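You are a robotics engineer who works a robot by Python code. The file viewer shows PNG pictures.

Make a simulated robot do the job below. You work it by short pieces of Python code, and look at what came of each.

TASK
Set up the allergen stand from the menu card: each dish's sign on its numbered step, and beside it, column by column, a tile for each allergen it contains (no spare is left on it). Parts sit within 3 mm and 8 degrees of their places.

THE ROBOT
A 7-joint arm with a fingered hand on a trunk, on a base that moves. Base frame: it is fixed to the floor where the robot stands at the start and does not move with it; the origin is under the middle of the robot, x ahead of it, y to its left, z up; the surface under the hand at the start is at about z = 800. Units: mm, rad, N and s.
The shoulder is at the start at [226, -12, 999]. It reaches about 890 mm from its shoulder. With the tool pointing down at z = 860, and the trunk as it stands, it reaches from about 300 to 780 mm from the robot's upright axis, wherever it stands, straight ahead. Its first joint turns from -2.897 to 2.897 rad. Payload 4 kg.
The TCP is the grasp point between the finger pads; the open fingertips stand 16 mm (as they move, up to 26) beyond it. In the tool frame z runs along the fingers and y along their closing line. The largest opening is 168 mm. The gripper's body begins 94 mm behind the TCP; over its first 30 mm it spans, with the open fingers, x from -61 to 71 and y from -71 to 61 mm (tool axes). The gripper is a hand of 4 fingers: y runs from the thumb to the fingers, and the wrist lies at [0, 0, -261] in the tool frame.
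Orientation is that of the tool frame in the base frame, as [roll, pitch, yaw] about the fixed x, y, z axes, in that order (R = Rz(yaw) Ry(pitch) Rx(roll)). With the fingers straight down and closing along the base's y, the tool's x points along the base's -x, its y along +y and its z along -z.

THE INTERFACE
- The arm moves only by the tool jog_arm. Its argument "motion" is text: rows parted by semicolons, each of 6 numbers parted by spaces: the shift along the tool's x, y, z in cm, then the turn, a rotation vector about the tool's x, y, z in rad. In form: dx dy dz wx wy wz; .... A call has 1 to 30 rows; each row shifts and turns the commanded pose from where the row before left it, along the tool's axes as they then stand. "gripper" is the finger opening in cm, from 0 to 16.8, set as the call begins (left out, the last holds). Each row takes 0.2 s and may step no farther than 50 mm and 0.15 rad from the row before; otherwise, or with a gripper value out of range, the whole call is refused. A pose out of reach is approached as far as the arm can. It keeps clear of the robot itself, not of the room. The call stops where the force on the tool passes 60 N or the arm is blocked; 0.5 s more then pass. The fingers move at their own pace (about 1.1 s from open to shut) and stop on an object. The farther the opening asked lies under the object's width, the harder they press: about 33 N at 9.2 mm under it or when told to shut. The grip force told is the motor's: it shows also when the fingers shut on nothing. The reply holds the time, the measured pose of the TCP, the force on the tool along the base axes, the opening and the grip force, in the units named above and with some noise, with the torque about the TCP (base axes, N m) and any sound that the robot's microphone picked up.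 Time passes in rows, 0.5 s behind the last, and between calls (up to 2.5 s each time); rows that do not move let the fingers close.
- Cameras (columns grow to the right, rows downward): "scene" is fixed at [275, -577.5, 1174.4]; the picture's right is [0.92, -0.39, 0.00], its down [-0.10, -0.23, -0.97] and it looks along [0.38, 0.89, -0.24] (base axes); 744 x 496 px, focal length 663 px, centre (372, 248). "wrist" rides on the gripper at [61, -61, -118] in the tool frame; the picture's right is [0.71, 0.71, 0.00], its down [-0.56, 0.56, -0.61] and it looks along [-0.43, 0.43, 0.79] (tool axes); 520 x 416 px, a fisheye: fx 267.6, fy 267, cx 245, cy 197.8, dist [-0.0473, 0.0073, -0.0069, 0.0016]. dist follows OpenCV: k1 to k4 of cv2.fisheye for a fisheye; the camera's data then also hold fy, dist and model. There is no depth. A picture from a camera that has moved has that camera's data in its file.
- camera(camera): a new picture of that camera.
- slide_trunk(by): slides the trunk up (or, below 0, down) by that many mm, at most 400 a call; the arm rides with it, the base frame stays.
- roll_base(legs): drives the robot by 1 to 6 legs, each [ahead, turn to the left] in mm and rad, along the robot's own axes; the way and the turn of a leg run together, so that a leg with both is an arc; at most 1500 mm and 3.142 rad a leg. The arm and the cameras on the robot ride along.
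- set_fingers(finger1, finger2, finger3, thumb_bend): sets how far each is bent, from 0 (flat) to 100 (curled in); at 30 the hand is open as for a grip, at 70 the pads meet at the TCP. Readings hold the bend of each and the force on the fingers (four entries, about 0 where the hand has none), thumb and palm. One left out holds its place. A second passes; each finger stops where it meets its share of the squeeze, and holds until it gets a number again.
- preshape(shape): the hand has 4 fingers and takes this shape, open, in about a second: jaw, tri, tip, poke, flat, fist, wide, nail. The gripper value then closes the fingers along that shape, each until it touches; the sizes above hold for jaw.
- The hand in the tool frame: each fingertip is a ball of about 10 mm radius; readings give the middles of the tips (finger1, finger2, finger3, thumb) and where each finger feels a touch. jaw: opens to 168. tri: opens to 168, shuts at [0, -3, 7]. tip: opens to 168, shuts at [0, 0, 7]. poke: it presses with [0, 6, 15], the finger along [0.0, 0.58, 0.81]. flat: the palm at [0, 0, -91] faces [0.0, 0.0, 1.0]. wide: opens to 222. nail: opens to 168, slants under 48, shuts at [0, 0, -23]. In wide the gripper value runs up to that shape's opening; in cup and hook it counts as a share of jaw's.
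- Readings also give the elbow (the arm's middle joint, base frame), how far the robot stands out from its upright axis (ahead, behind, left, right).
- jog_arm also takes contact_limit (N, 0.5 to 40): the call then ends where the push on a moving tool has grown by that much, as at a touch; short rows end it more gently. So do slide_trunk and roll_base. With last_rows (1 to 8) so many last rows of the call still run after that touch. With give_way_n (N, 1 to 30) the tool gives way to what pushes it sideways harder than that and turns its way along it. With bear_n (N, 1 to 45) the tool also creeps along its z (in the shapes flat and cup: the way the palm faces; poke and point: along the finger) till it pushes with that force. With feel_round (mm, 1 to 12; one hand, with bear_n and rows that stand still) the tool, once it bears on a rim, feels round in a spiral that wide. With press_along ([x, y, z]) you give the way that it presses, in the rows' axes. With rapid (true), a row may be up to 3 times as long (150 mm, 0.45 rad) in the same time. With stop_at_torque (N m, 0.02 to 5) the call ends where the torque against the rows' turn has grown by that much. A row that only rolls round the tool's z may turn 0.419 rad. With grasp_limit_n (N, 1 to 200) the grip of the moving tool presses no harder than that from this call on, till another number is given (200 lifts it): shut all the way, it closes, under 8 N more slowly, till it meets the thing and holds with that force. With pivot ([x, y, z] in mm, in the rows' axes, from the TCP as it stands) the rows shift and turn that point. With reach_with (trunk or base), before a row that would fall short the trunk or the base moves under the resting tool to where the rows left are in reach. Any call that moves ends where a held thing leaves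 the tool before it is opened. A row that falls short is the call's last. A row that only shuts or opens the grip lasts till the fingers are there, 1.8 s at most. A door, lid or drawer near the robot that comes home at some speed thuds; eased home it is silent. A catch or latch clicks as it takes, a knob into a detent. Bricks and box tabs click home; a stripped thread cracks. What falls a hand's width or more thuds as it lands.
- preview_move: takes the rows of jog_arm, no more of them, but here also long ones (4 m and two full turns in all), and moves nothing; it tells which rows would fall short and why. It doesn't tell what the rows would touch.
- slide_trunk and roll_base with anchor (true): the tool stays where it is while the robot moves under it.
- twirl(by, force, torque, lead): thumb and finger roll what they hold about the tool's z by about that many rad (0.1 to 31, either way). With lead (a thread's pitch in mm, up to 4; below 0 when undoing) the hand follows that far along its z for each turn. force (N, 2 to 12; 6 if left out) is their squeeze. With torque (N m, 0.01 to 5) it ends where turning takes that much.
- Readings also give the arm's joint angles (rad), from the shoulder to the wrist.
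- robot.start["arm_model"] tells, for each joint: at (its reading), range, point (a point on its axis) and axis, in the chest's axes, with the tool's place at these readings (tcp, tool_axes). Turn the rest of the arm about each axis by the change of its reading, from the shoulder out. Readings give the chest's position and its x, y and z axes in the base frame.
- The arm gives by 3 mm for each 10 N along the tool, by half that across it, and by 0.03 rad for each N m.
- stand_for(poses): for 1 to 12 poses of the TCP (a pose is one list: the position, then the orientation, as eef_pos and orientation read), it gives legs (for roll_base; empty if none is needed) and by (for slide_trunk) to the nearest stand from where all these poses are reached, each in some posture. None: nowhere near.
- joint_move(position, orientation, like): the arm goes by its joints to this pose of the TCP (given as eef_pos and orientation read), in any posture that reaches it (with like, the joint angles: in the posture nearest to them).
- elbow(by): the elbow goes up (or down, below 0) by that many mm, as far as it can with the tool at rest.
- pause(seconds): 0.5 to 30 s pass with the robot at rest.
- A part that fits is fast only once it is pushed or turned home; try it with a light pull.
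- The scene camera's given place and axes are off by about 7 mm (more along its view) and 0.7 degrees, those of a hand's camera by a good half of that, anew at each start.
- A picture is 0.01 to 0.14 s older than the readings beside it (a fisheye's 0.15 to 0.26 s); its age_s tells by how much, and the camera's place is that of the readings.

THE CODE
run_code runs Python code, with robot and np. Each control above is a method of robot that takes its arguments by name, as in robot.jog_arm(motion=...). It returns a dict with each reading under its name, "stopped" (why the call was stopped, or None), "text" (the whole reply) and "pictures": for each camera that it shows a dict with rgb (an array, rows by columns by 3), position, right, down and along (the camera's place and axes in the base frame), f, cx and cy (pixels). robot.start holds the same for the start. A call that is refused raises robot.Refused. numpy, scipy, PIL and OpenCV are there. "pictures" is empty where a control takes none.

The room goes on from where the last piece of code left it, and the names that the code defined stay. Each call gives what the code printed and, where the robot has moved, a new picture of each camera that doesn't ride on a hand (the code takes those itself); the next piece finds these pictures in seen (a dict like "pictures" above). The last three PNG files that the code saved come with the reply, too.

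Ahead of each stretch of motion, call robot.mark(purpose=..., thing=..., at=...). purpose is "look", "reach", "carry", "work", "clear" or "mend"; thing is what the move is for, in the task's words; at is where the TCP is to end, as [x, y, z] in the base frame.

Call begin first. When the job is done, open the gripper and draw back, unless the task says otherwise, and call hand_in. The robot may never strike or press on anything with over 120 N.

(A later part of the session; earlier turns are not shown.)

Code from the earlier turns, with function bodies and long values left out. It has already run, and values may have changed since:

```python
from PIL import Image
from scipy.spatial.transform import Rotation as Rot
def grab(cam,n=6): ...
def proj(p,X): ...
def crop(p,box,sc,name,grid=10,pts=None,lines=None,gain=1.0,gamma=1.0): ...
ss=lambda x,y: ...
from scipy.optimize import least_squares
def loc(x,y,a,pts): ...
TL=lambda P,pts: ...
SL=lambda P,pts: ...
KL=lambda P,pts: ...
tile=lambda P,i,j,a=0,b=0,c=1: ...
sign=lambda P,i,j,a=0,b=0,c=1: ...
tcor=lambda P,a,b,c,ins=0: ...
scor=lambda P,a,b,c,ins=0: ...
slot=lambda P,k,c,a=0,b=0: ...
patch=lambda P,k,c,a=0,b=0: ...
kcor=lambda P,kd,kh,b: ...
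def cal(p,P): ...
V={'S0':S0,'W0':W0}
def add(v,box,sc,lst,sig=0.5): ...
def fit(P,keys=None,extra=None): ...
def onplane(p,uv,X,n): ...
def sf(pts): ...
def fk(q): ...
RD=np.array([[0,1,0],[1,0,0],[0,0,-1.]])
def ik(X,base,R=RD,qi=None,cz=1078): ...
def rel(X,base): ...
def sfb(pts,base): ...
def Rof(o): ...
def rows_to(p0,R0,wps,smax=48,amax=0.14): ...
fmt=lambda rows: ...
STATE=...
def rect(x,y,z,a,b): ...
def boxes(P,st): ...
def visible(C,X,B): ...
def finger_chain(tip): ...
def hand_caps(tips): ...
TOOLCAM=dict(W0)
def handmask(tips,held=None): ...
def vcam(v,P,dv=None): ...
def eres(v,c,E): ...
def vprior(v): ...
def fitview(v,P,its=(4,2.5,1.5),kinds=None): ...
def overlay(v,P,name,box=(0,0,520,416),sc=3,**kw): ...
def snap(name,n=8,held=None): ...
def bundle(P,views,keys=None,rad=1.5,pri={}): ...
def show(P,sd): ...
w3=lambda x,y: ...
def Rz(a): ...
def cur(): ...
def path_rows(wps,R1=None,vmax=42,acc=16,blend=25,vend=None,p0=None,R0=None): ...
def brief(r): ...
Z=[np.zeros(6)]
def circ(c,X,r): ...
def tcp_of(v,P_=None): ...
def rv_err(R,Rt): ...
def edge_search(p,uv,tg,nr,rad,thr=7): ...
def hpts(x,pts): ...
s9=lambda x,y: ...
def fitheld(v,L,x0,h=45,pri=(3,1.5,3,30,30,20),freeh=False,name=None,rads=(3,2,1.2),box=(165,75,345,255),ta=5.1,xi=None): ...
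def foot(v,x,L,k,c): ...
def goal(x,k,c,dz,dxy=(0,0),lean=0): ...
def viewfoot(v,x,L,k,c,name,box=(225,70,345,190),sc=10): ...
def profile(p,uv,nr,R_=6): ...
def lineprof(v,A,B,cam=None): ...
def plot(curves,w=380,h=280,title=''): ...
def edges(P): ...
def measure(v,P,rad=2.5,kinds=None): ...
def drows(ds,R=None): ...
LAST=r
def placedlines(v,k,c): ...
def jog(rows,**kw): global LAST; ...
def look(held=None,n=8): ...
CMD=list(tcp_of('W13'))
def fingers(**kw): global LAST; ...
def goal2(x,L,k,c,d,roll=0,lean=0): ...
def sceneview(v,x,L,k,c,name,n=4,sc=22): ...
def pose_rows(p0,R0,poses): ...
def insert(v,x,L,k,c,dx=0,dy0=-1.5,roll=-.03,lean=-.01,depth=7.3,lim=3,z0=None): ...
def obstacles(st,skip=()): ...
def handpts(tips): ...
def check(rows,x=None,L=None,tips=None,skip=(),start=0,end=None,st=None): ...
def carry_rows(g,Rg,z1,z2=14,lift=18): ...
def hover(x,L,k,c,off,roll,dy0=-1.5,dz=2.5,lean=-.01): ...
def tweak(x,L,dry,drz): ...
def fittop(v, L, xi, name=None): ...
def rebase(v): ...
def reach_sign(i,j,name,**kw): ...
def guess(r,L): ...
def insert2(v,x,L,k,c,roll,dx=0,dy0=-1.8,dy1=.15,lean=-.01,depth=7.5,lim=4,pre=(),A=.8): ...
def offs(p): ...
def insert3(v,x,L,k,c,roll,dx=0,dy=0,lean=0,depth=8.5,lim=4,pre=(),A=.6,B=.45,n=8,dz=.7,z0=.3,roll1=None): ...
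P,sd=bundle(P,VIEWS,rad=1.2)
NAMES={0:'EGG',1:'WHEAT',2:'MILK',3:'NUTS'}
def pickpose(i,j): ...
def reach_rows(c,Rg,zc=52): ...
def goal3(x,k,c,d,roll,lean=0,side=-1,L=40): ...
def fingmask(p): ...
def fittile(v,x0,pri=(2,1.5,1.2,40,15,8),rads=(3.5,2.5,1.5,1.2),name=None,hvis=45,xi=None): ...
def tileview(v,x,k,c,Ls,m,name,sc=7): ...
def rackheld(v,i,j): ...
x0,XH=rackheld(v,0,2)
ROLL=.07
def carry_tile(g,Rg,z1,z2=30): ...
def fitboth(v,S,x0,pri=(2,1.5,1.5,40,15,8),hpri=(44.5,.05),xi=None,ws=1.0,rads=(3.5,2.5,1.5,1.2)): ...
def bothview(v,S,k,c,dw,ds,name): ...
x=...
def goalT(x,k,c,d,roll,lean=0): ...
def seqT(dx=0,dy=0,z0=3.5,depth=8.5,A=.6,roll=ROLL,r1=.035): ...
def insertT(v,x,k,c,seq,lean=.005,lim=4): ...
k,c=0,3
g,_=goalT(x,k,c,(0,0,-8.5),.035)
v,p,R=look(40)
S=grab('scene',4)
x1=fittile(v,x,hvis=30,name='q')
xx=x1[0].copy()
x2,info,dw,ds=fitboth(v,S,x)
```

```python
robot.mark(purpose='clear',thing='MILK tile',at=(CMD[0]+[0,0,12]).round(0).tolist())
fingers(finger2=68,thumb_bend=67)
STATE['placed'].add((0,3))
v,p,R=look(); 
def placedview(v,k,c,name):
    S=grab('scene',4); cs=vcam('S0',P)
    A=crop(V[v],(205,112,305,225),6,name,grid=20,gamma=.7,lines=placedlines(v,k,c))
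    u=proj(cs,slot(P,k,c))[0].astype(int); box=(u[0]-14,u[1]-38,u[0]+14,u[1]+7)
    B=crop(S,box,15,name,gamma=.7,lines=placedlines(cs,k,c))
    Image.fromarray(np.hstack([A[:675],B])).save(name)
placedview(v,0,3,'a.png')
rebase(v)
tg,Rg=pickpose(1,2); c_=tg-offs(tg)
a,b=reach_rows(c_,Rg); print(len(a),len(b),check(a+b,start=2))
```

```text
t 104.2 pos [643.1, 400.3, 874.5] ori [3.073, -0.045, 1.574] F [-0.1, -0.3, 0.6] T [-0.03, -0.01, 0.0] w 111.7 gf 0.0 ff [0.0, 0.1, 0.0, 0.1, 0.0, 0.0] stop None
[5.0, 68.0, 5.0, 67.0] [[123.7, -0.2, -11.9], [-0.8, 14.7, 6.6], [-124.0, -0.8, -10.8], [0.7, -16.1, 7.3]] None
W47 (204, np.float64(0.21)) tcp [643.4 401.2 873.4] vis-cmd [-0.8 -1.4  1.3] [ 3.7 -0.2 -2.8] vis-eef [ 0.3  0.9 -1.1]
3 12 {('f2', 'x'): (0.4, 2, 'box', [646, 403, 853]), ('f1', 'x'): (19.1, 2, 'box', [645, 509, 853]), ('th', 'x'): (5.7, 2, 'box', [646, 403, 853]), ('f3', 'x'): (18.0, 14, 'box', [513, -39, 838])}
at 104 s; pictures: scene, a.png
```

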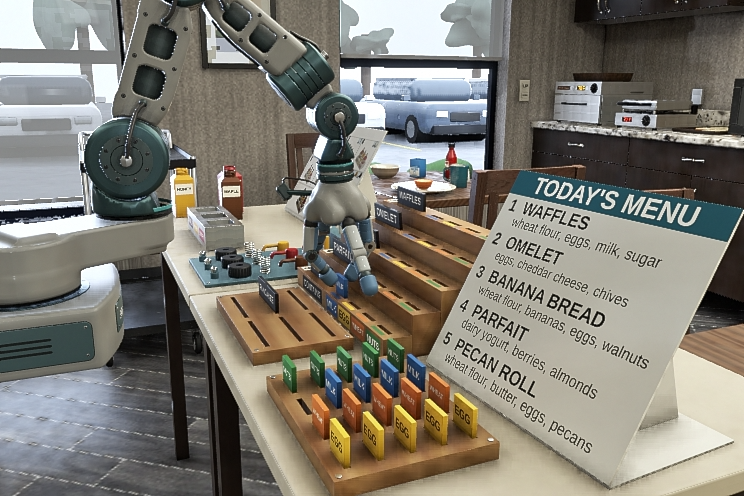

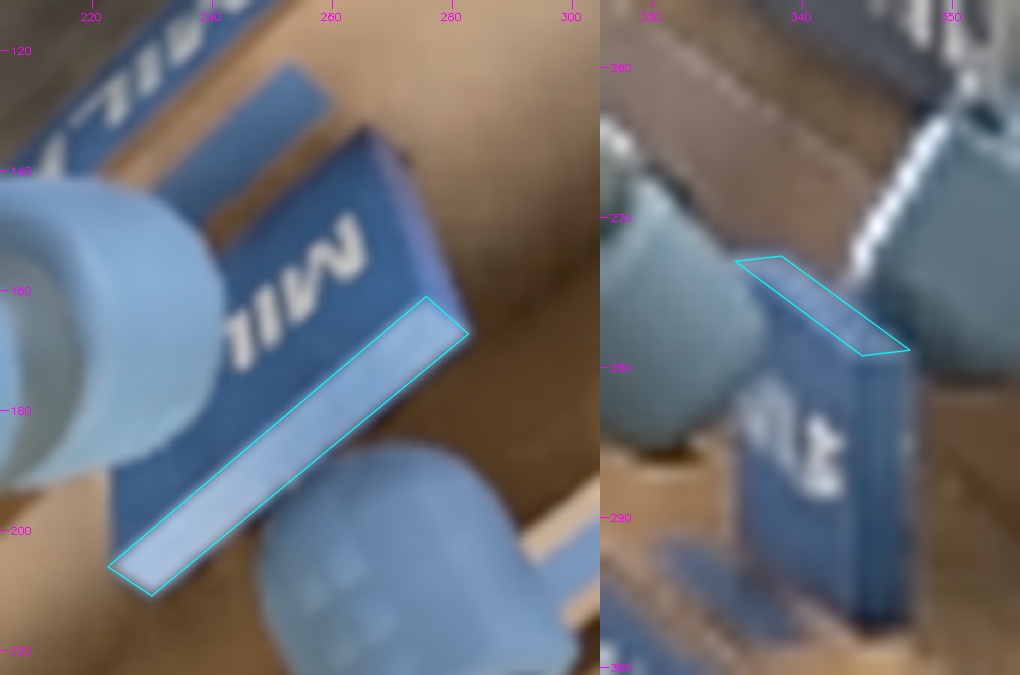

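```python
def reach_rows(c,Rg,zc=52,ztop=40):
    p,R=CMD; up=p+[.7,0,12]; top=p+[-5,0,ztop]
    a=path_rows([up],R,p0=p,R0=R,vmax=8,acc=8); b=path_rows([top,c+[0,0,zc],c+[0,0,17]],Rg,p0=up,R0=R,blend=[18,24],vmax=46)
    return a,b
def reachT(i,j,zc=52,ztop=40,go=True):
    tg,Rg=pickpose(i,j); c_=tg-offs(tg)
    a,b=reach_rows(c_,Rg,zc,ztop); d=path_rows([c_+[0,0,12]],Rg,p0=c_+[0,0,17],R0=Rg,vmax=5,acc=8)
    ck=check(a+b+d,start=len(a)); print(len(a),len(b),len(d),ck)
    if not go: return
    robot.mark(purpose='clear',thing='placed tile',at=(CMD[0]+[0,0,12]).round(0).tolist())
    robot.mark(purpose='reach',thing=NAMES[j]+' tile',at=tg.round(0).tolist())
    jog(a+b+d+Z)
    v,p,R=look(); print('err',np.round(p-tg,1),rv_err(R,Rg)); return v,p,R,tg,Rg
def rackview(v,i,j,name):
    cv=vcam(v,P); o=tile(P,i,j)
    return crop(V[v],(185,100,325,245),5,name,grid=20,gamma=.7,lines=[proj(cv,o+np.linspace(*e,6)@Rz(P['ta']).T) for e in rect(0,0,0,2.8,20)])
v,p,R,tg,Rg=reachT(1,2); _=rackview(v,1,2,'a.png')
```

```text
3 12 1 {('f2', 'x'): (2.3, 15, 'box', [513, 77, 838]), ('f1', 'x'): (24.2, 3, 'box', [645, 509, 853]), ('th', 'x'): (5.0, 15, 'box', [513, 77, 838]), ('f3', 'x'): (13.0, 15, 'box', [513, -39, 838])}
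t 107.8 pos [510.4, 76.4, 870.3] ori [3.066, 0.0, 1.575] F [0.3, -0.6, -0.7] T [-0.01, -0.01, 0.01] w 111.1 gf 0.0 ff [0.0, 0.1, 0.0, 0.0, 0.0, 0.0] stop None
W48 (296, np.float64(0.19)) tcp [509.4  76.4 870.4] vis-cmd [-1.4  0.5  4.1] [-2.2 -0.1 -1.6] vis-eef [-1.   0.   0.1]
err [-0.5 -0.4 16.3] [-2.2 -0.1 -1.6]
at 108 s; pictures: scene, a.png
```

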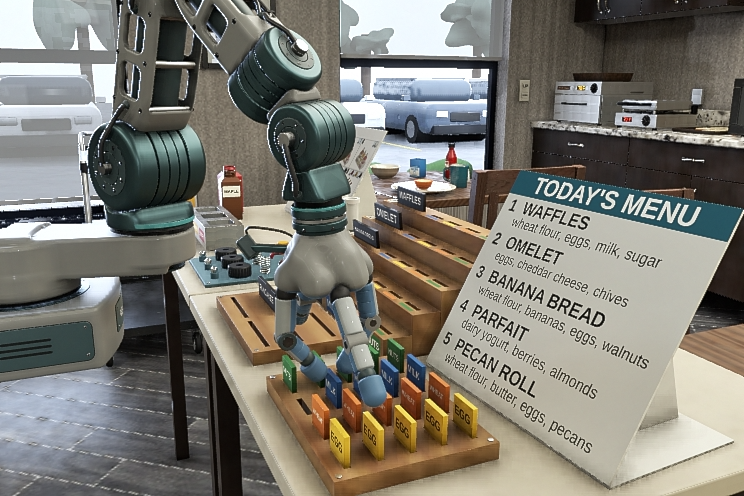

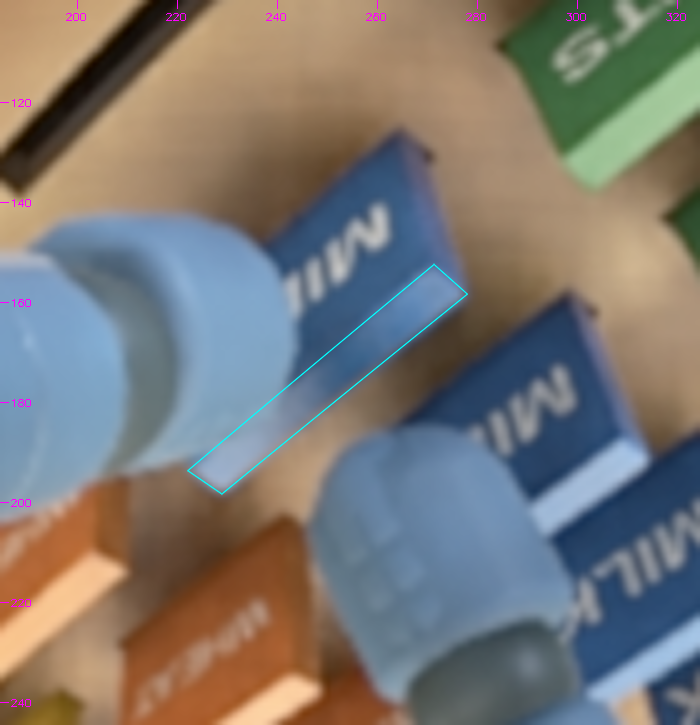

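```python
def gripT(i,j,p,R,tg,Rg):
    jog(path_rows([tg+[.4,0,0]],Rg,p0=p-[0,0,.2],R0=R,vmax=6,acc=6),contact_limit=2.5)
    if LAST['stopped']: return None
    fingers(finger2=74,thumb_bend=71.5); STATE['tiles'].discard((i,j))
    v,p,R=look(40); x0,XH=rackheld(v,i,j); XH[6]=44.5; print('x0',x0.round(1),'XH',XH.round(1))
    return v,XH
def planC(XH,k,c,z1,zh=6,z2=30):
    g,Rg=goalT(XH,k,c,(0,1.0,zh),ROLL,.005); a,b,d=carry_tile(g-offs(g)-[0,0,.8],Rg,z1=z1,z2=z2)
    print(len(a),len(b),len(d),check(a+b,XH,40,start=len(a)+1,end=len(a)+len(b)-1)); return a+b+d,g
v,XH=gripT(1,2,p,R,tg,Rg); k,c=1,3
rebase(v)
rows,g=planC(XH,k,c,945); print(g)
_=rackview(v,1,2,'a.png')
```

```text
t 108.9 pos [510.6, 75.8, 854.0] ori [3.066, 0.002, 1.575] F [-1.5, 0.1, -0.4] T [-0.02, -0.03, 0.01] w 111.1 gf 0.0 ff [0.1, 0.0, 0.0, 0.1, 0.1, 0.1] stop None
t 110.2 pos [511.0, 76.3, 853.8] ori [3.068, 0.002, 1.575] F [-1.0, 0.8, 0.7] T [-0.02, 0.0, 0.06] w 110.0 gf 14.7 ff [0.0, 14.3, 0.1, 0.0, 14.7, 0.1] stop None
[5.0, 69.0, 5.0, 70.0] [[123.7, -0.2, -11.9], [0.0, 10.6, 5.5], [-124.0, -0.8, -10.8], [-0.4, -8.1, 6.5]] [None, [0.0, 5.0, 5.4], None, [-0.1, -1.4, 7.1]]
W49 (245, np.float64(0.22)) tcp [511.2  76.5 853.4] vis-cmd [-0.5  0.1  3.2] [-4.8  1.2 -1.8] vis-eef [ 0.2  0.2 -0.4]
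x0 [ 0.3  1.7 -1.8 73.7  2.7 -0.1] XH [ 0.3  3.  -0.9 95.4  2.4 -2.7 44.5  5.7]
3 13 2 {('held', 'x'): (17.2, 4, 'box', [513, 19, 838])}
[688.13008646 401.22721673 917.3432513 ]
at 110 s; pictures: scene, a.png
```

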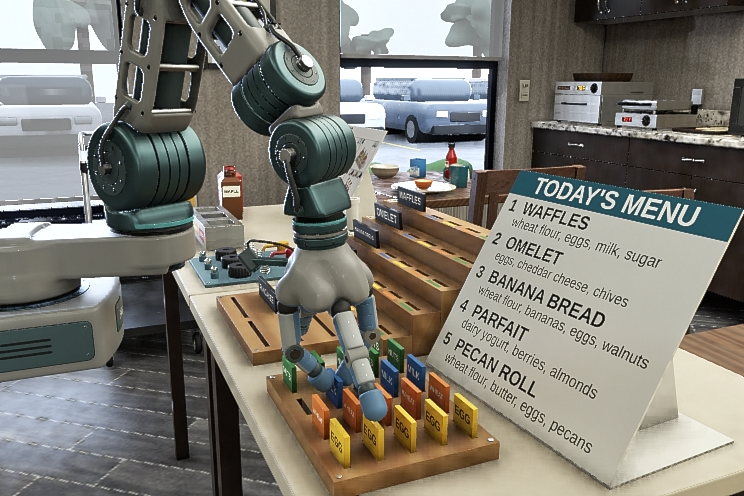

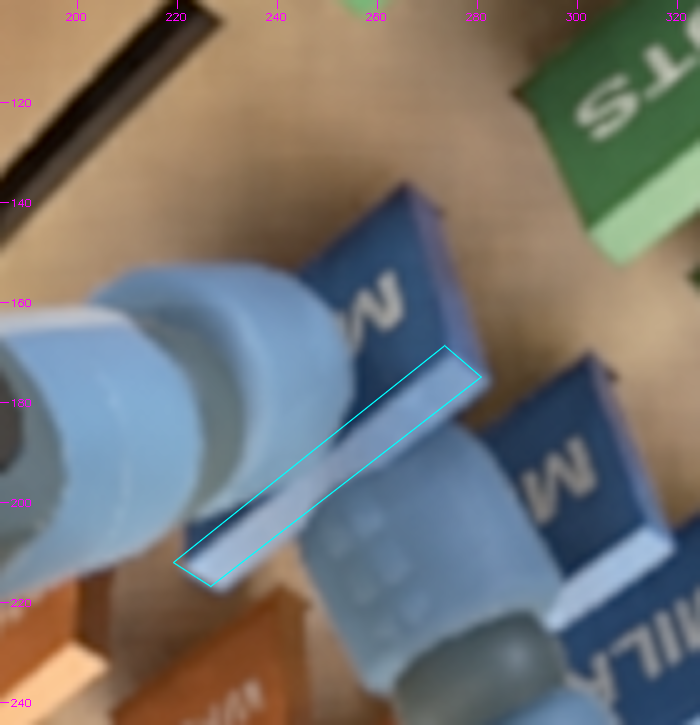

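```python
offs_old=offs
def offs(p):
    o=offs_old(p); s=np.clip((200-p[1])/60,0,1); return o*(1-s)+s*np.array([-.8,.1,3.0])
rebase(v)
def carryT(XH,k,c,j,z1,zh=5,z2=30):
    global v,p,R,S,x
    rows,g=planC(XH,k,c,z1,zh,z2)
    robot.mark(purpose='carry',thing=NAMES[j]+' tile',at=goalT(XH,k,c,(0,0,-8.5),.035)[0].round(0).tolist())
    jog(rows+Z+Z)
    measureT(XH,k,c)
def measureT(XH,k,c):
    global v,p,R,S,x,dw,ds
    v,p,R=look(40); S=grab('scene',4)
    x,info,dw,ds=fitboth(v,S,XH); print(x.round(1),info); print(foot(v,x,40,k,c).round(1)); bothview(v,S,k,c,dw,ds,'a.png')
    xw=fittile(v,XH); xw[6]=44.5; print('wrist only',xw.round(1),foot(v,xw,40,k,c)[:2].round(1).tolist())
XH[3]=85
carryT(XH,1,3,2,945)
```

```text
3 13 2 {('f2', 'x'): (24.4, 4, 'box', [549, 77, 838]), ('held', 'x'): (17.9, 4, 'box', [512, 135, 838])}
t 114.3 pos [688.5, 400.6, 918.5] ori [3.068, -0.068, 1.567] F [-0.1, 0.7, 0.6] T [0.0, -0.01, 0.02] w 109.9 gf 14.5 ff [0.0, 13.9, 0.0, 0.0, 13.9, 0.0] stop None
W50 (347, np.float64(0.2)) tcp [688.  401.3 916.7] vis-cmd [ 0.4 -0.1  1.8] [ 0.4  5.3 -2.7] vis-eef [-0.5  0.7 -1.8]
[ 0.5  2.8 -2.7 76.1 -4.1  2.  44.5  5.7] [(0, 11, -0.04), (1, 11, -0.01), (2, 6, -0.19), (3, 6, 0.61), (5, 19, 0.37), (6, 19, 0.05), (7, 15, -0.27), (8, 5, -0.03), (9, 6, -0.28), (10, 6, -0.05), (11, 3, -0.01), (12, 6, -0.02), (13, 6, -0.36)]
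[[ -0.4 -19.2   7.2]
 [ -0.1  20.7   9.8]
 [ -0.2  -2.1  52.9]]
wrist only [-0.3  4.  -0.7 77.8 -3.4  1.3 44.5  5.7] [[0.9, -19.8, 5.2], [1.2, 20.1, 7.8]]
at 114 s; pictures: scene, a.png
```

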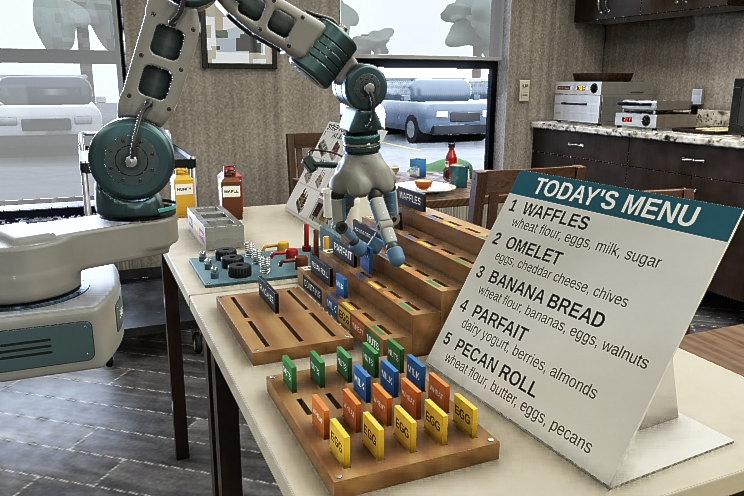

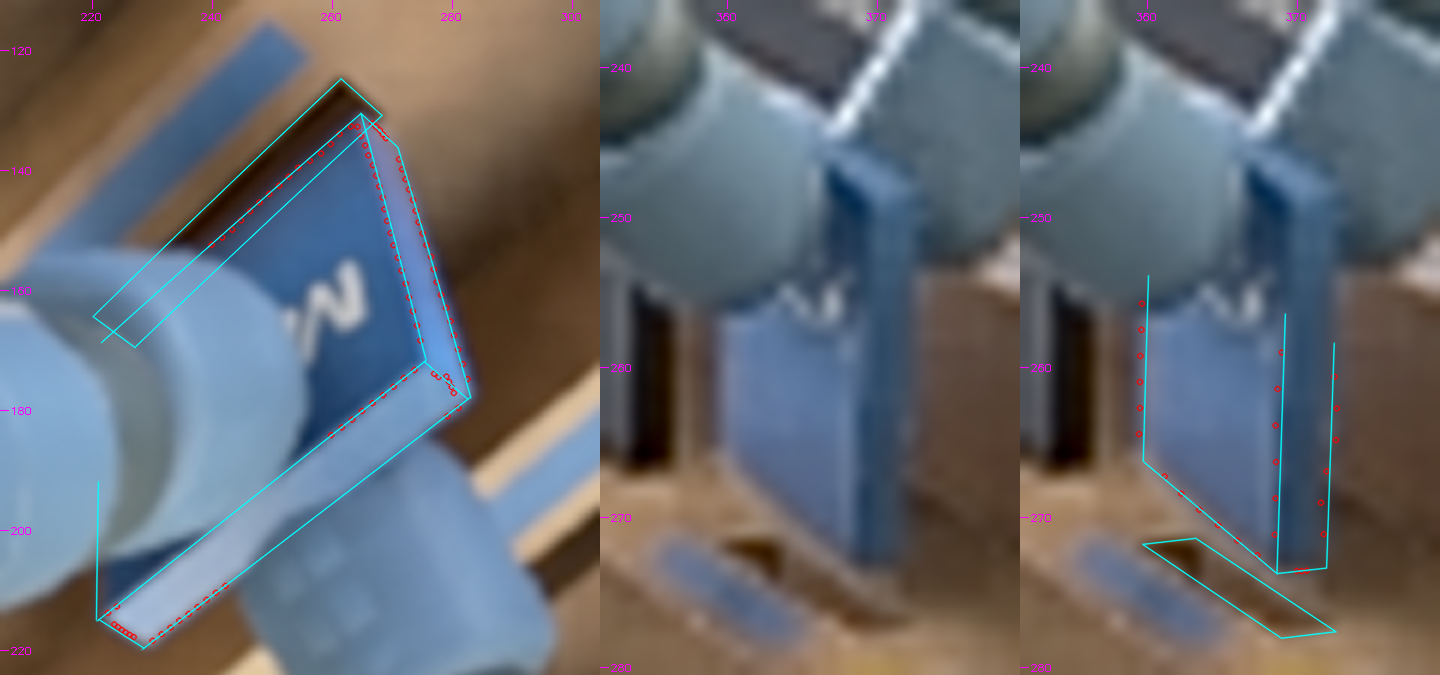

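```python
def putT(k,c,seq=None,**kw):
    global v,p,R,S,xx
    r=insertT(v,x,k,c,seq or seqT(),**kw)
    v,p,R=look(40); S=grab('scene',4)
    xx=fittile(v,x,hvis=30,pri=(1,.5,.7,40,25,10)); xx[6]=44.5; print(xx.round(1)); f=foot(v,xx,40,k,c); print(f.round(1))
    cv=vcam(v,P); cs=vcam('S0',P); E,N=edges(P); sl=[e for e,n in zip(E,N) if n==('slot',k,c)]
    A=crop(V[v],(205,112,305,225),6,'a.png',grid=20,gamma=.7,lines=[proj(cv,np.linspace(*e,8)) for e in sl])
    u=proj(cs,slot(P,k,c))[0].astype(int); box=(u[0]-14,u[1]-38,u[0]+14,u[1]+7)
    B=crop(S,box,15,'a.png',gamma=.7,lines=[proj(cs,e) for e in sl])
    Image.fromarray(np.hstack([A[:675],B])).save('a.png')
    return (not r['stopped']) and f[0,2]<-5 and f[1,2]<-3 and abs(xx[4]-x[4])<35
ok=putT(1,3); print(ok)
```

```text
t 117.1 pos [689.6, 401.2, 901.2] ori [3.064, -0.039, 1.576] F [0.5, 0.4, -0.5] T [0.01, -0.03, -0.03] w 109.9 gf 14.3 ff [0.1, 13.9, 0.0, 0.0, 13.9, 0.0] stop None
W51 (273, np.float64(0.25)) tcp [687.7 401.4 901.6] vis-cmd [-0.4 -0.4  2.9] [11.4 -1.2 -2.9] vis-eef [-1.9  0.2  0.4]
[  0.4   3.1  -2.2 101.9  15.   -7.9  44.5   5.7]
[[ -1.  -19.   -8.4]
 [ -1.5  20.9  -5.9]
 [ -0.2  -1.9  37.2]]
True
at 117 s; pictures: scene, a.png
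```

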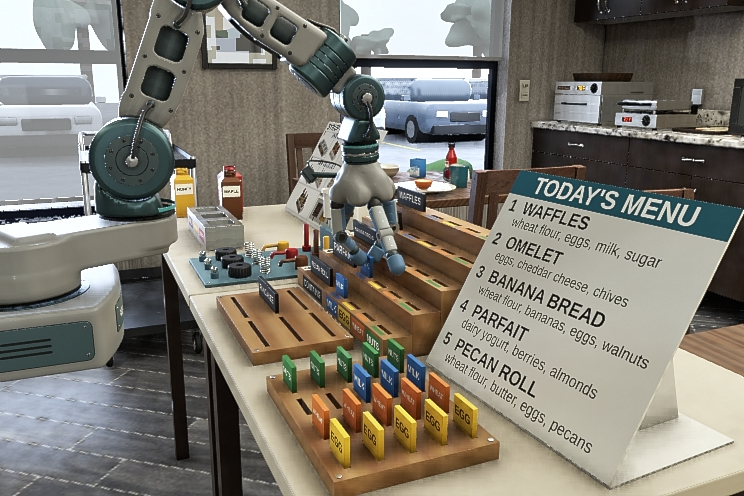

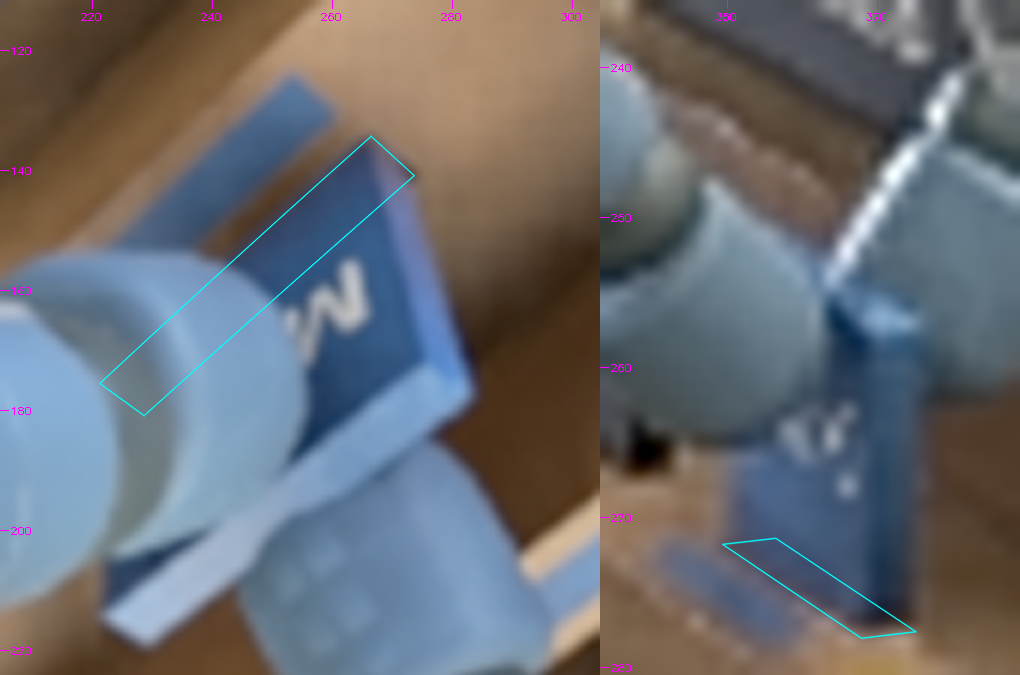

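```python
def releaseT(k,c,j):
    global v,p,R
    robot.mark(purpose='clear',thing=NAMES[j]+' tile',at=(CMD[0]+[0,0,12]).round(0).tolist())
    fingers(finger2=68,thumb_bend=67); STATE['placed'].add((k,c))
    v,p,R=look(); placedview(v,k,c,'b.png'); rebase(v)
def reachT(i,j,zc=52,ztop=40,go=True,mid=()):
    tg,Rg=pickpose(i,j); c_=tg-offs(tg)
    p,R=CMD; up=p+[.7,0,12]; top=p+[-5,0,ztop]
    a=path_rows([up],R,p0=p,R0=R,vmax=8,acc=8); b=path_rows([top,*mid,c_+[0,0,zc],c_+[0,0,17]],Rg,p0=up,R0=R,blend=[18]+[60]*len(mid)+[24],vmax=46)
    d=path_rows([c_+[0,0,12]],Rg,p0=c_+[0,0,17],R0=Rg,vmax=5,acc=8)
    ck=check(a+b,start=len(a)+1,end=len(a)+len(b)-1); print(len(a),len(b),len(d),ck)
    if not go or min([q[0] for q in ck.values()]+[99])<8: print('NOT MOVED'); return None
    robot.mark(purpose='reach',thing=NAMES[j]+' tile',at=tg.round(0).tolist())
    jog(a+b+d+Z)
    v,p,R=look(); print('err',np.round(p-tg,1),rv_err(R,Rg)); return v,p,R,tg,Rg
def fetchT(i,j,**kw):
    global v,XH
    o=reachT(i,j,**kw)
    if o is None: return False
    v,p,R,tg,Rg=o
    if np.abs((p-tg)[:2]).max()>4: print('off'); return False
    o=gripT(i,j,p,R,tg,Rg)
    if o is None: return False
    v,XH=o; XH[3]=78; XH[1]=2.9; rebase(v); rackview(v,i,j,'a.png'); return True
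releaseT(1,3,2)
print(fetchT(2,2))
rows,g=planC(XH,3,3,985)
```

```text
t 118.2 pos [689.6, 401.3, 901.5] ori [3.064, -0.039, 1.576] F [-0.2, 0.6, 0.3] T [0.02, 0.02, 0.02] w 111.2 gf 0.0 ff [0.0, 0.0, 0.0, 0.1, 0.1, 0.1] stop None
[5.0, 68.0, 5.0, 67.0] [[123.7, -0.2, -11.9], [-0.2, 14.7, 6.8], [-124.0, -0.8, -10.8], [0.0, -16.7, 6.6]] None
W52 (247, np.float64(0.22)) tcp [688.3 401.9 901. ] vis-cmd [0.3 0.1 2.4] [ 1.7 -2.8 -2.4] vis-eef [-1.3  0.6 -0.5]
3 12 1 {('f2', 'x'): (11.2, 4, 'box', [691, 404, 883]), ('th', 'x'): (12.4, 13, 'box', [549, 77, 838]), ('f3', 'x'): (24.9, 13, 'box', [549, -39, 838])}
t 121.7 pos [546.0, 76.7, 863.6] ori [3.071, -0.007, 1.579] F [-0.6, 0.3, -0.2] T [0.0, -0.01, 0.04] w 111.2 gf 0.0 ff [0.0, 0.1, 0.1, 0.0, 0.0, 0.0] stop None
W53 (293, np.float64(0.22)) tcp [546.5  76.9 864.9] vis-cmd [-0.3  0.   1.8] [7.9 5.6 4.2] vis-eef [0.5 0.2 1.3]
err [ 0.5 -0.1 10.8] [7.9 5.6 4.2]
t 122.7 pos [546.7, 75.8, 853.7] ori [3.066, 0.006, 1.569] F [0.7, 0.4, -0.5] T [-0.04, 0.0, -0.01] w 111.2 gf 0.1 ff [0.1, 0.1, 0.0, 0.0, 0.0, 0.1] stop None
t 124.0 pos [546.6, 75.8, 853.9] ori [3.068, 0.006, 1.569] F [-0.2, -0.2, 0.0] T [0.01, 0.01, 0.05] w 110.5 gf 14.7 ff [0.1, 14.4, 0.0, 0.0, 15.0, 0.0] stop None
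[5.0, 69.0, 5.0, 70.0] [[123.7, -0.2, -11.9], [-0.4, 12.0, 6.2], [-124.0, -0.8, -10.8], [-0.1, -7.3, 5.9]] [None, [0.8, 4.8, 4.8], None, [0.7, -0.4, 6.6]]
W54 (270, np.float64(0.23)) tcp [545.7  76.9 854.2] vis-cmd [-1.  -0.   1.7] [ 2.1  6.7 -1.3] vis-eef [-0.9  1.1  0.3]
x0 [ 0.1  3.1 -0.9 73.9  6.  -5.3] XH [-0.1  2.2 -0.4 59.2  9.1 -7.1 44.5  5.7]
True
3 14 2 {('held', 'x'): (17.9, 4, 'box', [549, 19, 838])}
at 124 s; pictures: scene, b.png, a.png
```

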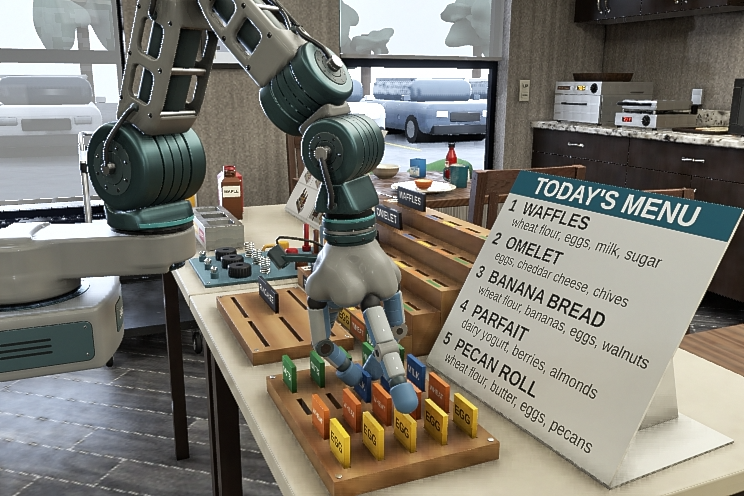

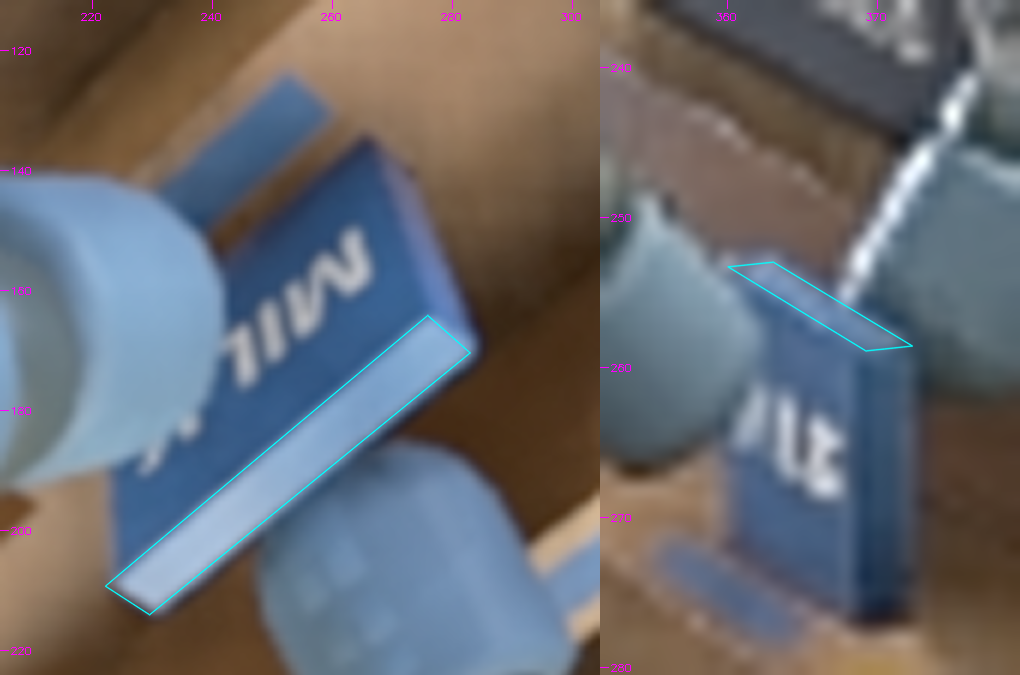

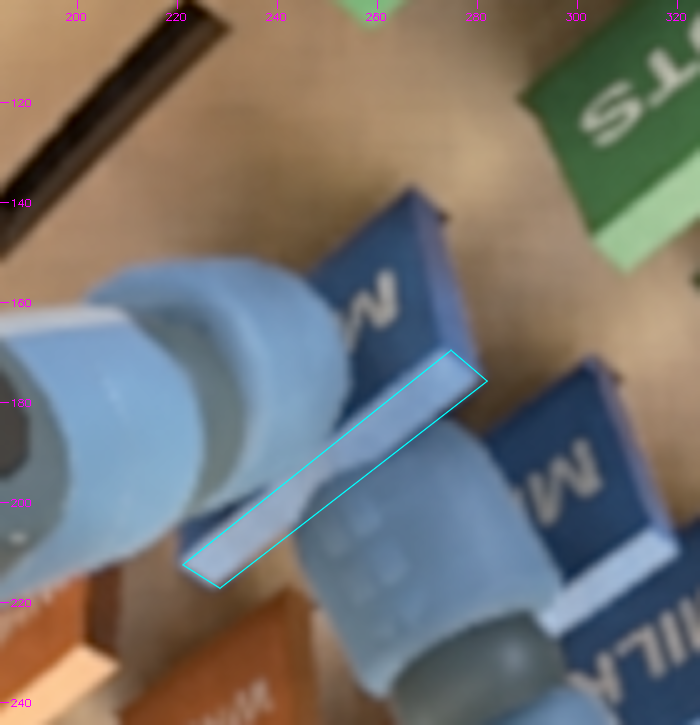

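```python
def carryT(XH,k,c,j,z1=935,zh=5.5,z2=30,minc=10):
    rows,g=planC(XH,k,c,z1,zh,z2)
    if min([q[0] for q in CK.values()]+[99])<minc: print('NOT MOVED'); return False
    robot.mark(purpose='carry',thing=NAMES[j]+' tile',at=goalT(XH,k,c,(0,0,-8.5),.035)[0].round(0).tolist())
    jog(rows+Z+Z)
    measureT(XH,k,c); return True
def planC(XH,k,c,z1,zh=6,z2=30):
    global CK
    g,Rg=goalT(XH,k,c,(0,1.0,zh),ROLL,.005); a,b,d=carry_tile(g-offs(g)-[0,0,.8],Rg,z1=z1,z2=z2)
    CK=check(a+b,XH,40,start=len(a)+1,end=len(a)+len(b)-1); print(len(a),len(b),len(d),CK); return a+b+d,g
carryT(XH,3,3,2,940)
```

```text
3 13 2 {('held', 'x'): (17.9, 4, 'box', [549, 19, 838])}
t 128.0 pos [777.8, 402.1, 979.5] ori [3.068, -0.062, 1.561] F [-0.7, 0.9, 0.1] T [-0.02, -0.01, 0.0] w 110.4 gf 13.9 ff [0.0, 14.3, 0.0, 0.0, 14.3, 0.0] stop None
W55 (466, np.float64(0.21)) tcp [777.3 403.  978.5] vis-cmd [0.1 0.7 2.5] [ 0.4 -0.1 -3.9] vis-eef [-0.5  0.9 -1. ]
[-0.   3.4 -1.8 60.1 -3.9 -0.8 44.5  5.7] [(0, 14, -0.03), (1, 11, -0.03), (2, 6, 0.12), (3, 6, 0.36), (4, 1, -0.58), (5, 18, 0.43), (6, 19, 0.09), (7, 15, -0.15), (8, 5, -0.21), (9, 5, -0.41), (10, 6, -0.17), (11, 3, -0.01), (12, 6, -0.01), (13, 6, -0.2)]
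[[  0.2 -18.6   8.2]
 [  0.7  21.3  10.5]
 [ -0.1  -1.2  53.8]]
wrist only [-0.8  4.4 -0.1 61.2 -0.8 -1.7 44.5  5.7] [[1.3, -19.2, 6.4], [1.7, 20.7, 8.9]]
at 128 s; pictures: scene, a.png
```

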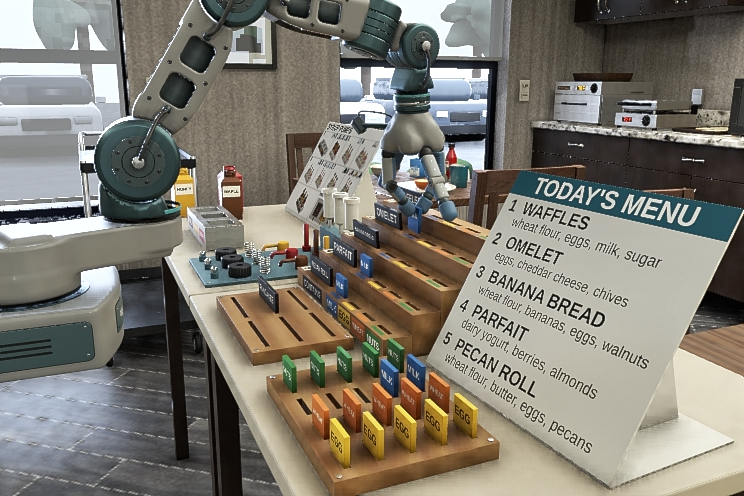

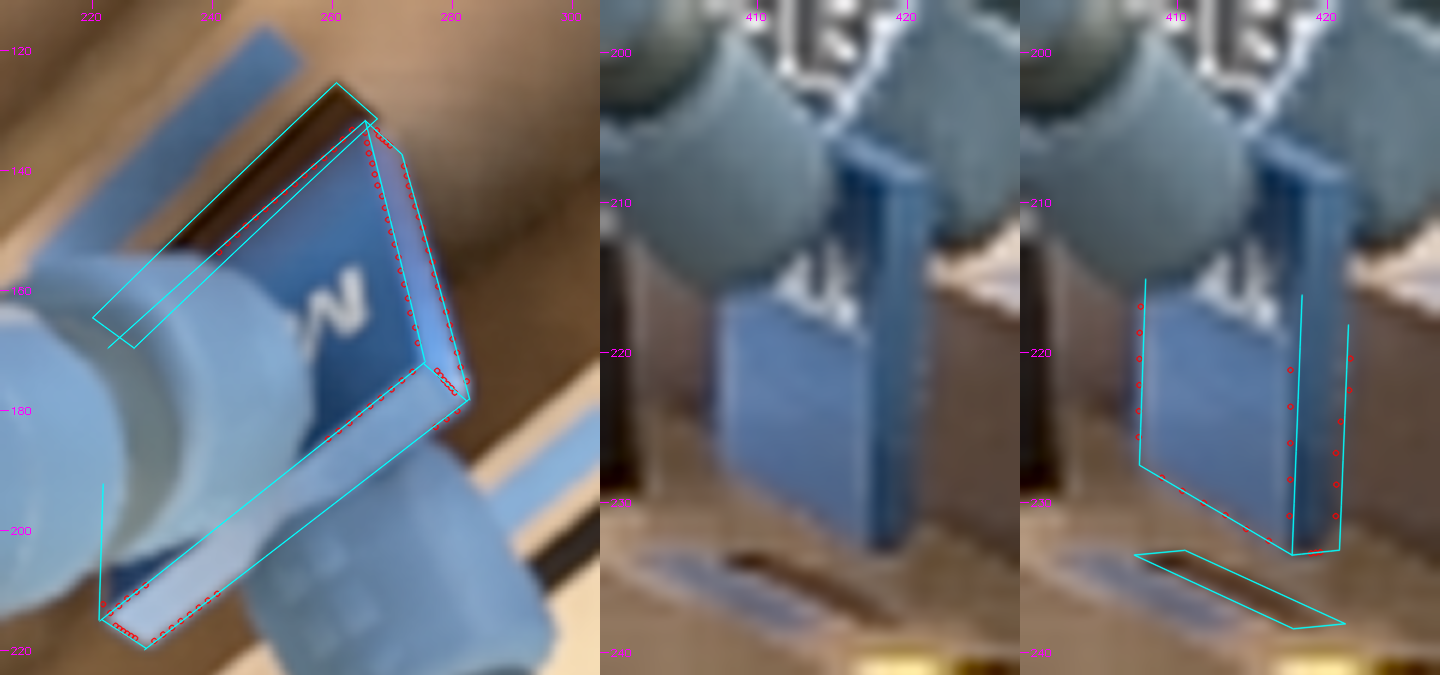

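```python
ok=putT(3,3); print(ok)
```

```text
t 130.8 pos [778.2, 401.6, 962.3] ori [3.086, -0.037, 1.573] F [0.3, 0.0, -0.8] T [0.01, 0.0, 0.0] w 110.4 gf 14.5 ff [0.0, 14.3, 0.1, 0.0, 14.3, 0.0] stop None
W56 (440, np.float64(0.22)) tcp [778.  401.4 962.1] vis-cmd [ 0.4 -0.5  3.1] [ 9.3 -1.9 -1.8] vis-eef [-0.2 -0.2 -0.2]
[ -0.2   3.7  -1.5  84.3  37.1 -12.6  44.5   5.7]
[[ -0.1 -19.1  -9. ]
 [ -0.7  20.7  -5.7]
 [  0.8  -2.9  37. ]]
False
at 131 s; pictures: scene, a.png
```

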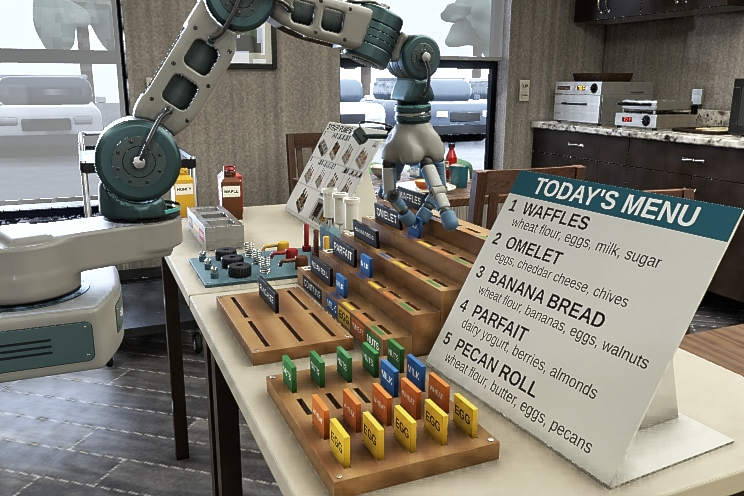

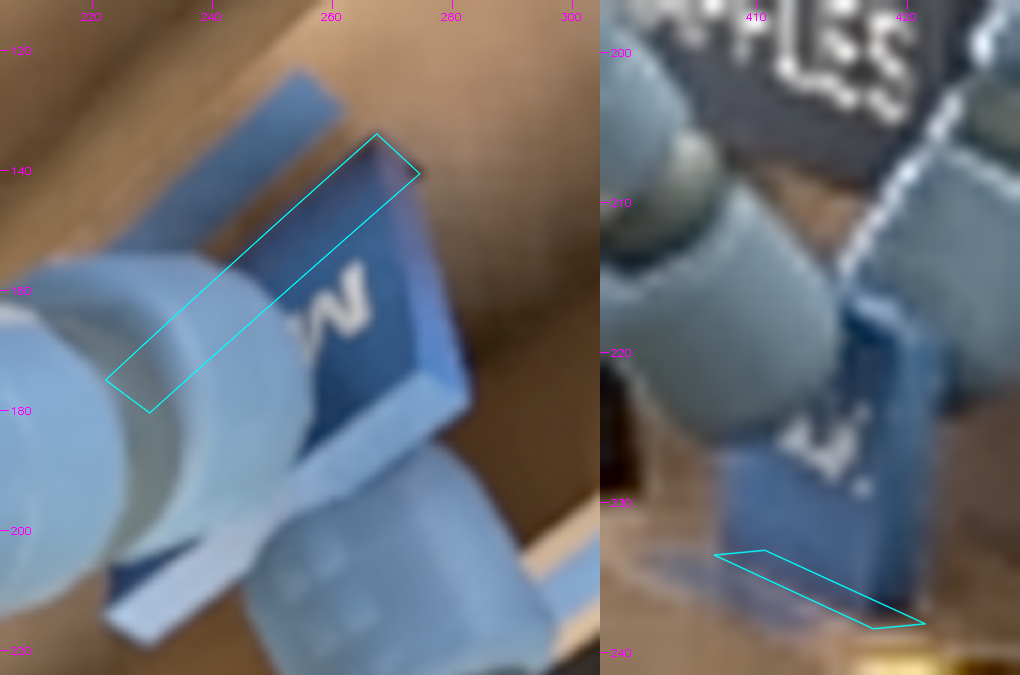

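```python
releaseT(3,3,2)
ok=fetchT(3,2); print(ok)
rows,g=planC(XH,4,3,945)
```

```text
t 131.9 pos [778.1, 401.5, 962.4] ori [3.085, -0.035, 1.575] F [-0.8, -0.1, 0.0] T [0.03, -0.02, -0.02] w 111.3 gf 0.0 ff [0.1, 0.0, 0.0, 0.0, 0.0, 0.0] stop None
[5.0, 68.0, 5.0, 67.0] [[123.7, -0.2, -11.9], [0.1, 13.3, 5.4], [-124.0, -0.8, -10.8], [-0.2, -16.1, 6.8]] None
W57 (434, np.float64(0.22)) tcp [777.7 401.6 961.1] vis-cmd [ 0.2 -0.2  2.2] [-3.5 -2.8 -4. ] vis-eef [-0.4  0.1 -1.3]
3 12 1 {('f2', 'x'): (11.7, 4, 'box', [781, 404, 943]), ('th', 'x'): (12.3, 13, 'box', [585, 77, 838])}
t 135.4 pos [583.0, 75.7, 862.8] ori [3.066, 0.0, 1.578] F [0.0, -0.5, 0.6] T [0.01, -0.04, 0.01] w 111.3 gf 0.0 ff [0.1, 0.0, 0.1, 0.0, 0.1, 0.1] stop None
W58 (272, np.float64(0.2)) tcp [583.1  76.5 863.6] vis-cmd [ 0.3 -0.7  0.5] [2.2 0.6 4. ] vis-eef [0.1 0.8 0.8]
err [ 1.1 -0.8  9.5] [2.2 0.6 4. ]
t 136.5 pos [582.6, 77.6, 854.0] ori [3.066, 0.0, 1.578] F [-1.0, 0.7, 0.2] T [-0.01, 0.0, -0.02] w 111.3 gf 0.0 ff [0.0, 0.1, 0.0, 0.0, 0.0, 0.0] stop None
t 137.8 pos [582.9, 77.7, 854.1] ori [3.066, 0.0, 1.578] F [-0.9, 0.2, -0.4] T [0.01, 0.0, -0.02] w 110.3 gf 14.8 ff [0.0, 14.9, 0.0, 0.1, 14.7, 0.0] stop None
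[5.0, 70.0, 5.0, 71.0] [[123.7, -0.2, -11.9], [0.0, 11.7, 6.2], [-124.0, -0.8, -10.8], [-0.1, -7.6, 5.0]] [None, [0.3, 3.7, 4.6], None, [-0.1, -2.4, 5.9]]
W59 (254, np.float64(0.22)) tcp [582.2  77.7 853.9] vis-cmd [ 0.2 -0.2  0.1] [2.7 1.7 6.9] vis-eef [-0.7 -0.  -0.2]
x0 [-0.5  2.6 -1.2 73.9 -0.7  2.9] XH [-0.6  2.  -0.7 67.1  2.   1.9 44.5  5.7]
True
3 14 2 {('held', 'x'): (17.9, 4, 'box', [585, 19, 838]), ('f2', 'x'): (24.3, 4, 'box', [621, 77, 838])}
at 138 s; pictures: scene, b.png, a.png
```

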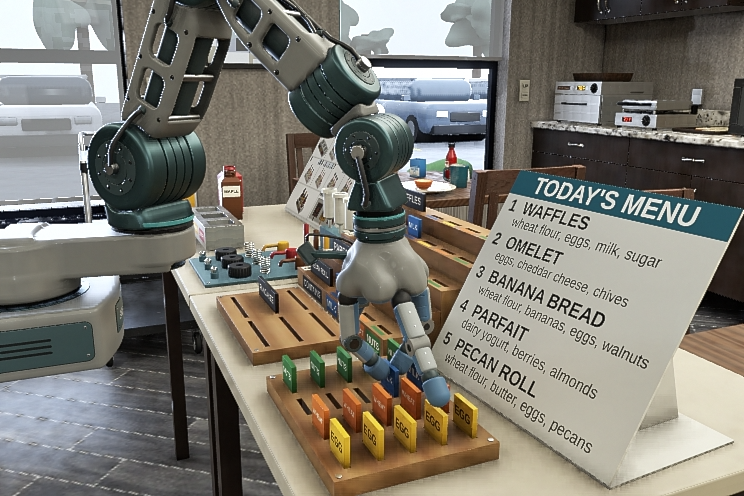

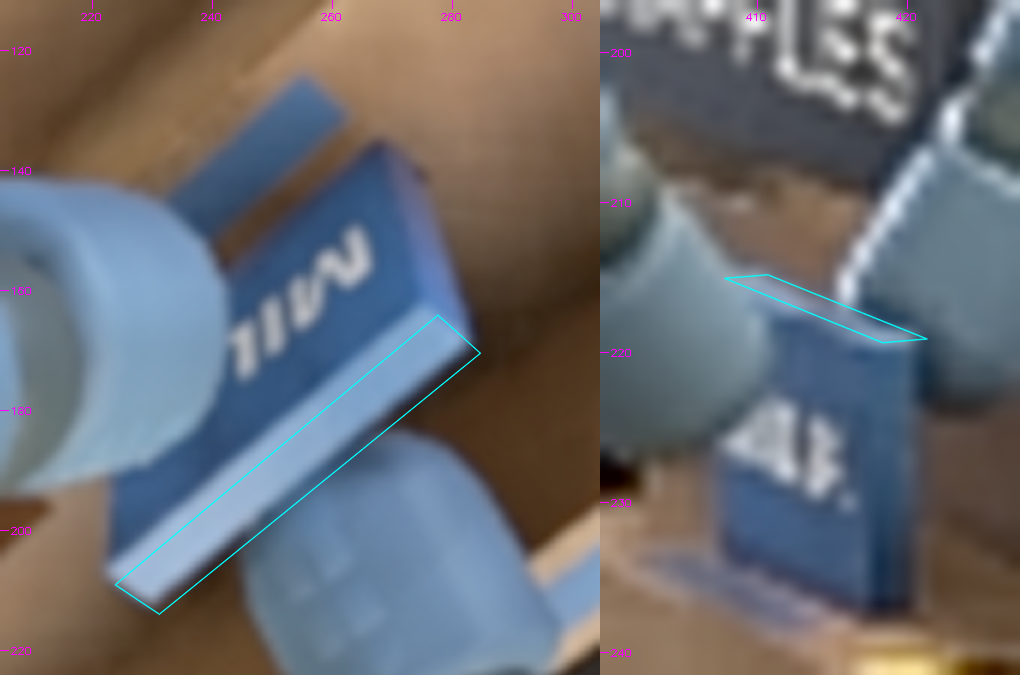

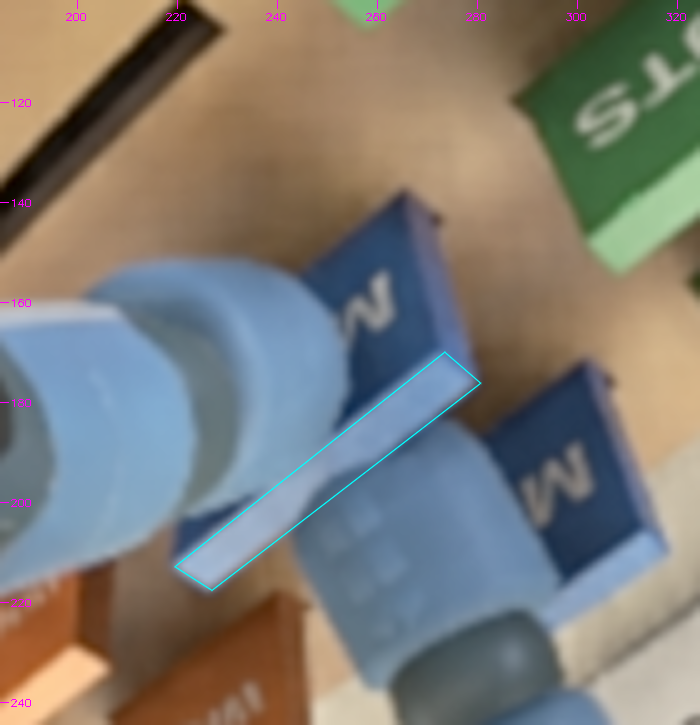

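```python
def offs(p):
    o=offs_old(p); s=np.clip((200-p[1])/60,0,1); return o*(1-s)+s*np.array([np.interp(p[0],[510,582],[-.8,0]),0,np.interp(p[0],[510,582],[3.0,.8])])
rebase(v)
carryT(XH,4,3,2,945)
```

```text
3 14 2 {('held', 'x'): (17.9, 4, 'box', [584, 135, 838])}
t 142.2 pos [826.4, 400.3, 1007.3] ori [3.069, -0.069, 1.565] F [-0.5, 0.0, -0.5] T [-0.01, 0.01, 0.02] w 110.1 gf 14.3 ff [0.0, 14.5, 0.1, 0.1, 14.4, 0.0] stop None
W60 (459, np.float64(0.19)) tcp [ 826.2  401.2 1005.4] vis-cmd [ 3.9 -1.8 -0.3] [  0.7   1.  -11.9] vis-eef [-0.2  0.9 -1.9]
[ -0.3   2.8  -2.8  98.1 -17.4  11.3  44.5   5.7] [(0, 13, -0.24), (1, 11, 0.07), (2, 3, 0.81), (3, 5, 1.01), (5, 19, 0.14), (6, 20, 0.29), (7, 14, -0.37), (8, 5, -0.3), (9, 6, -0.66), (10, 6, -0.36), (11, 3, 0.03), (12, 6, 0.31), (13, 6, -0.53)]
[[  1.4 -21.2   6.1]
 [  2.3  18.7   8.2]
 [  3.   -3.6  51.6]]
wrist only [ -1.4   4.4   0.  100.9 -14.2   6.4  44.5   5.7] [[3.2, -22.0, 3.3], [3.9, 17.9, 5.5]]
at 142 s; pictures: scene, a.png
```

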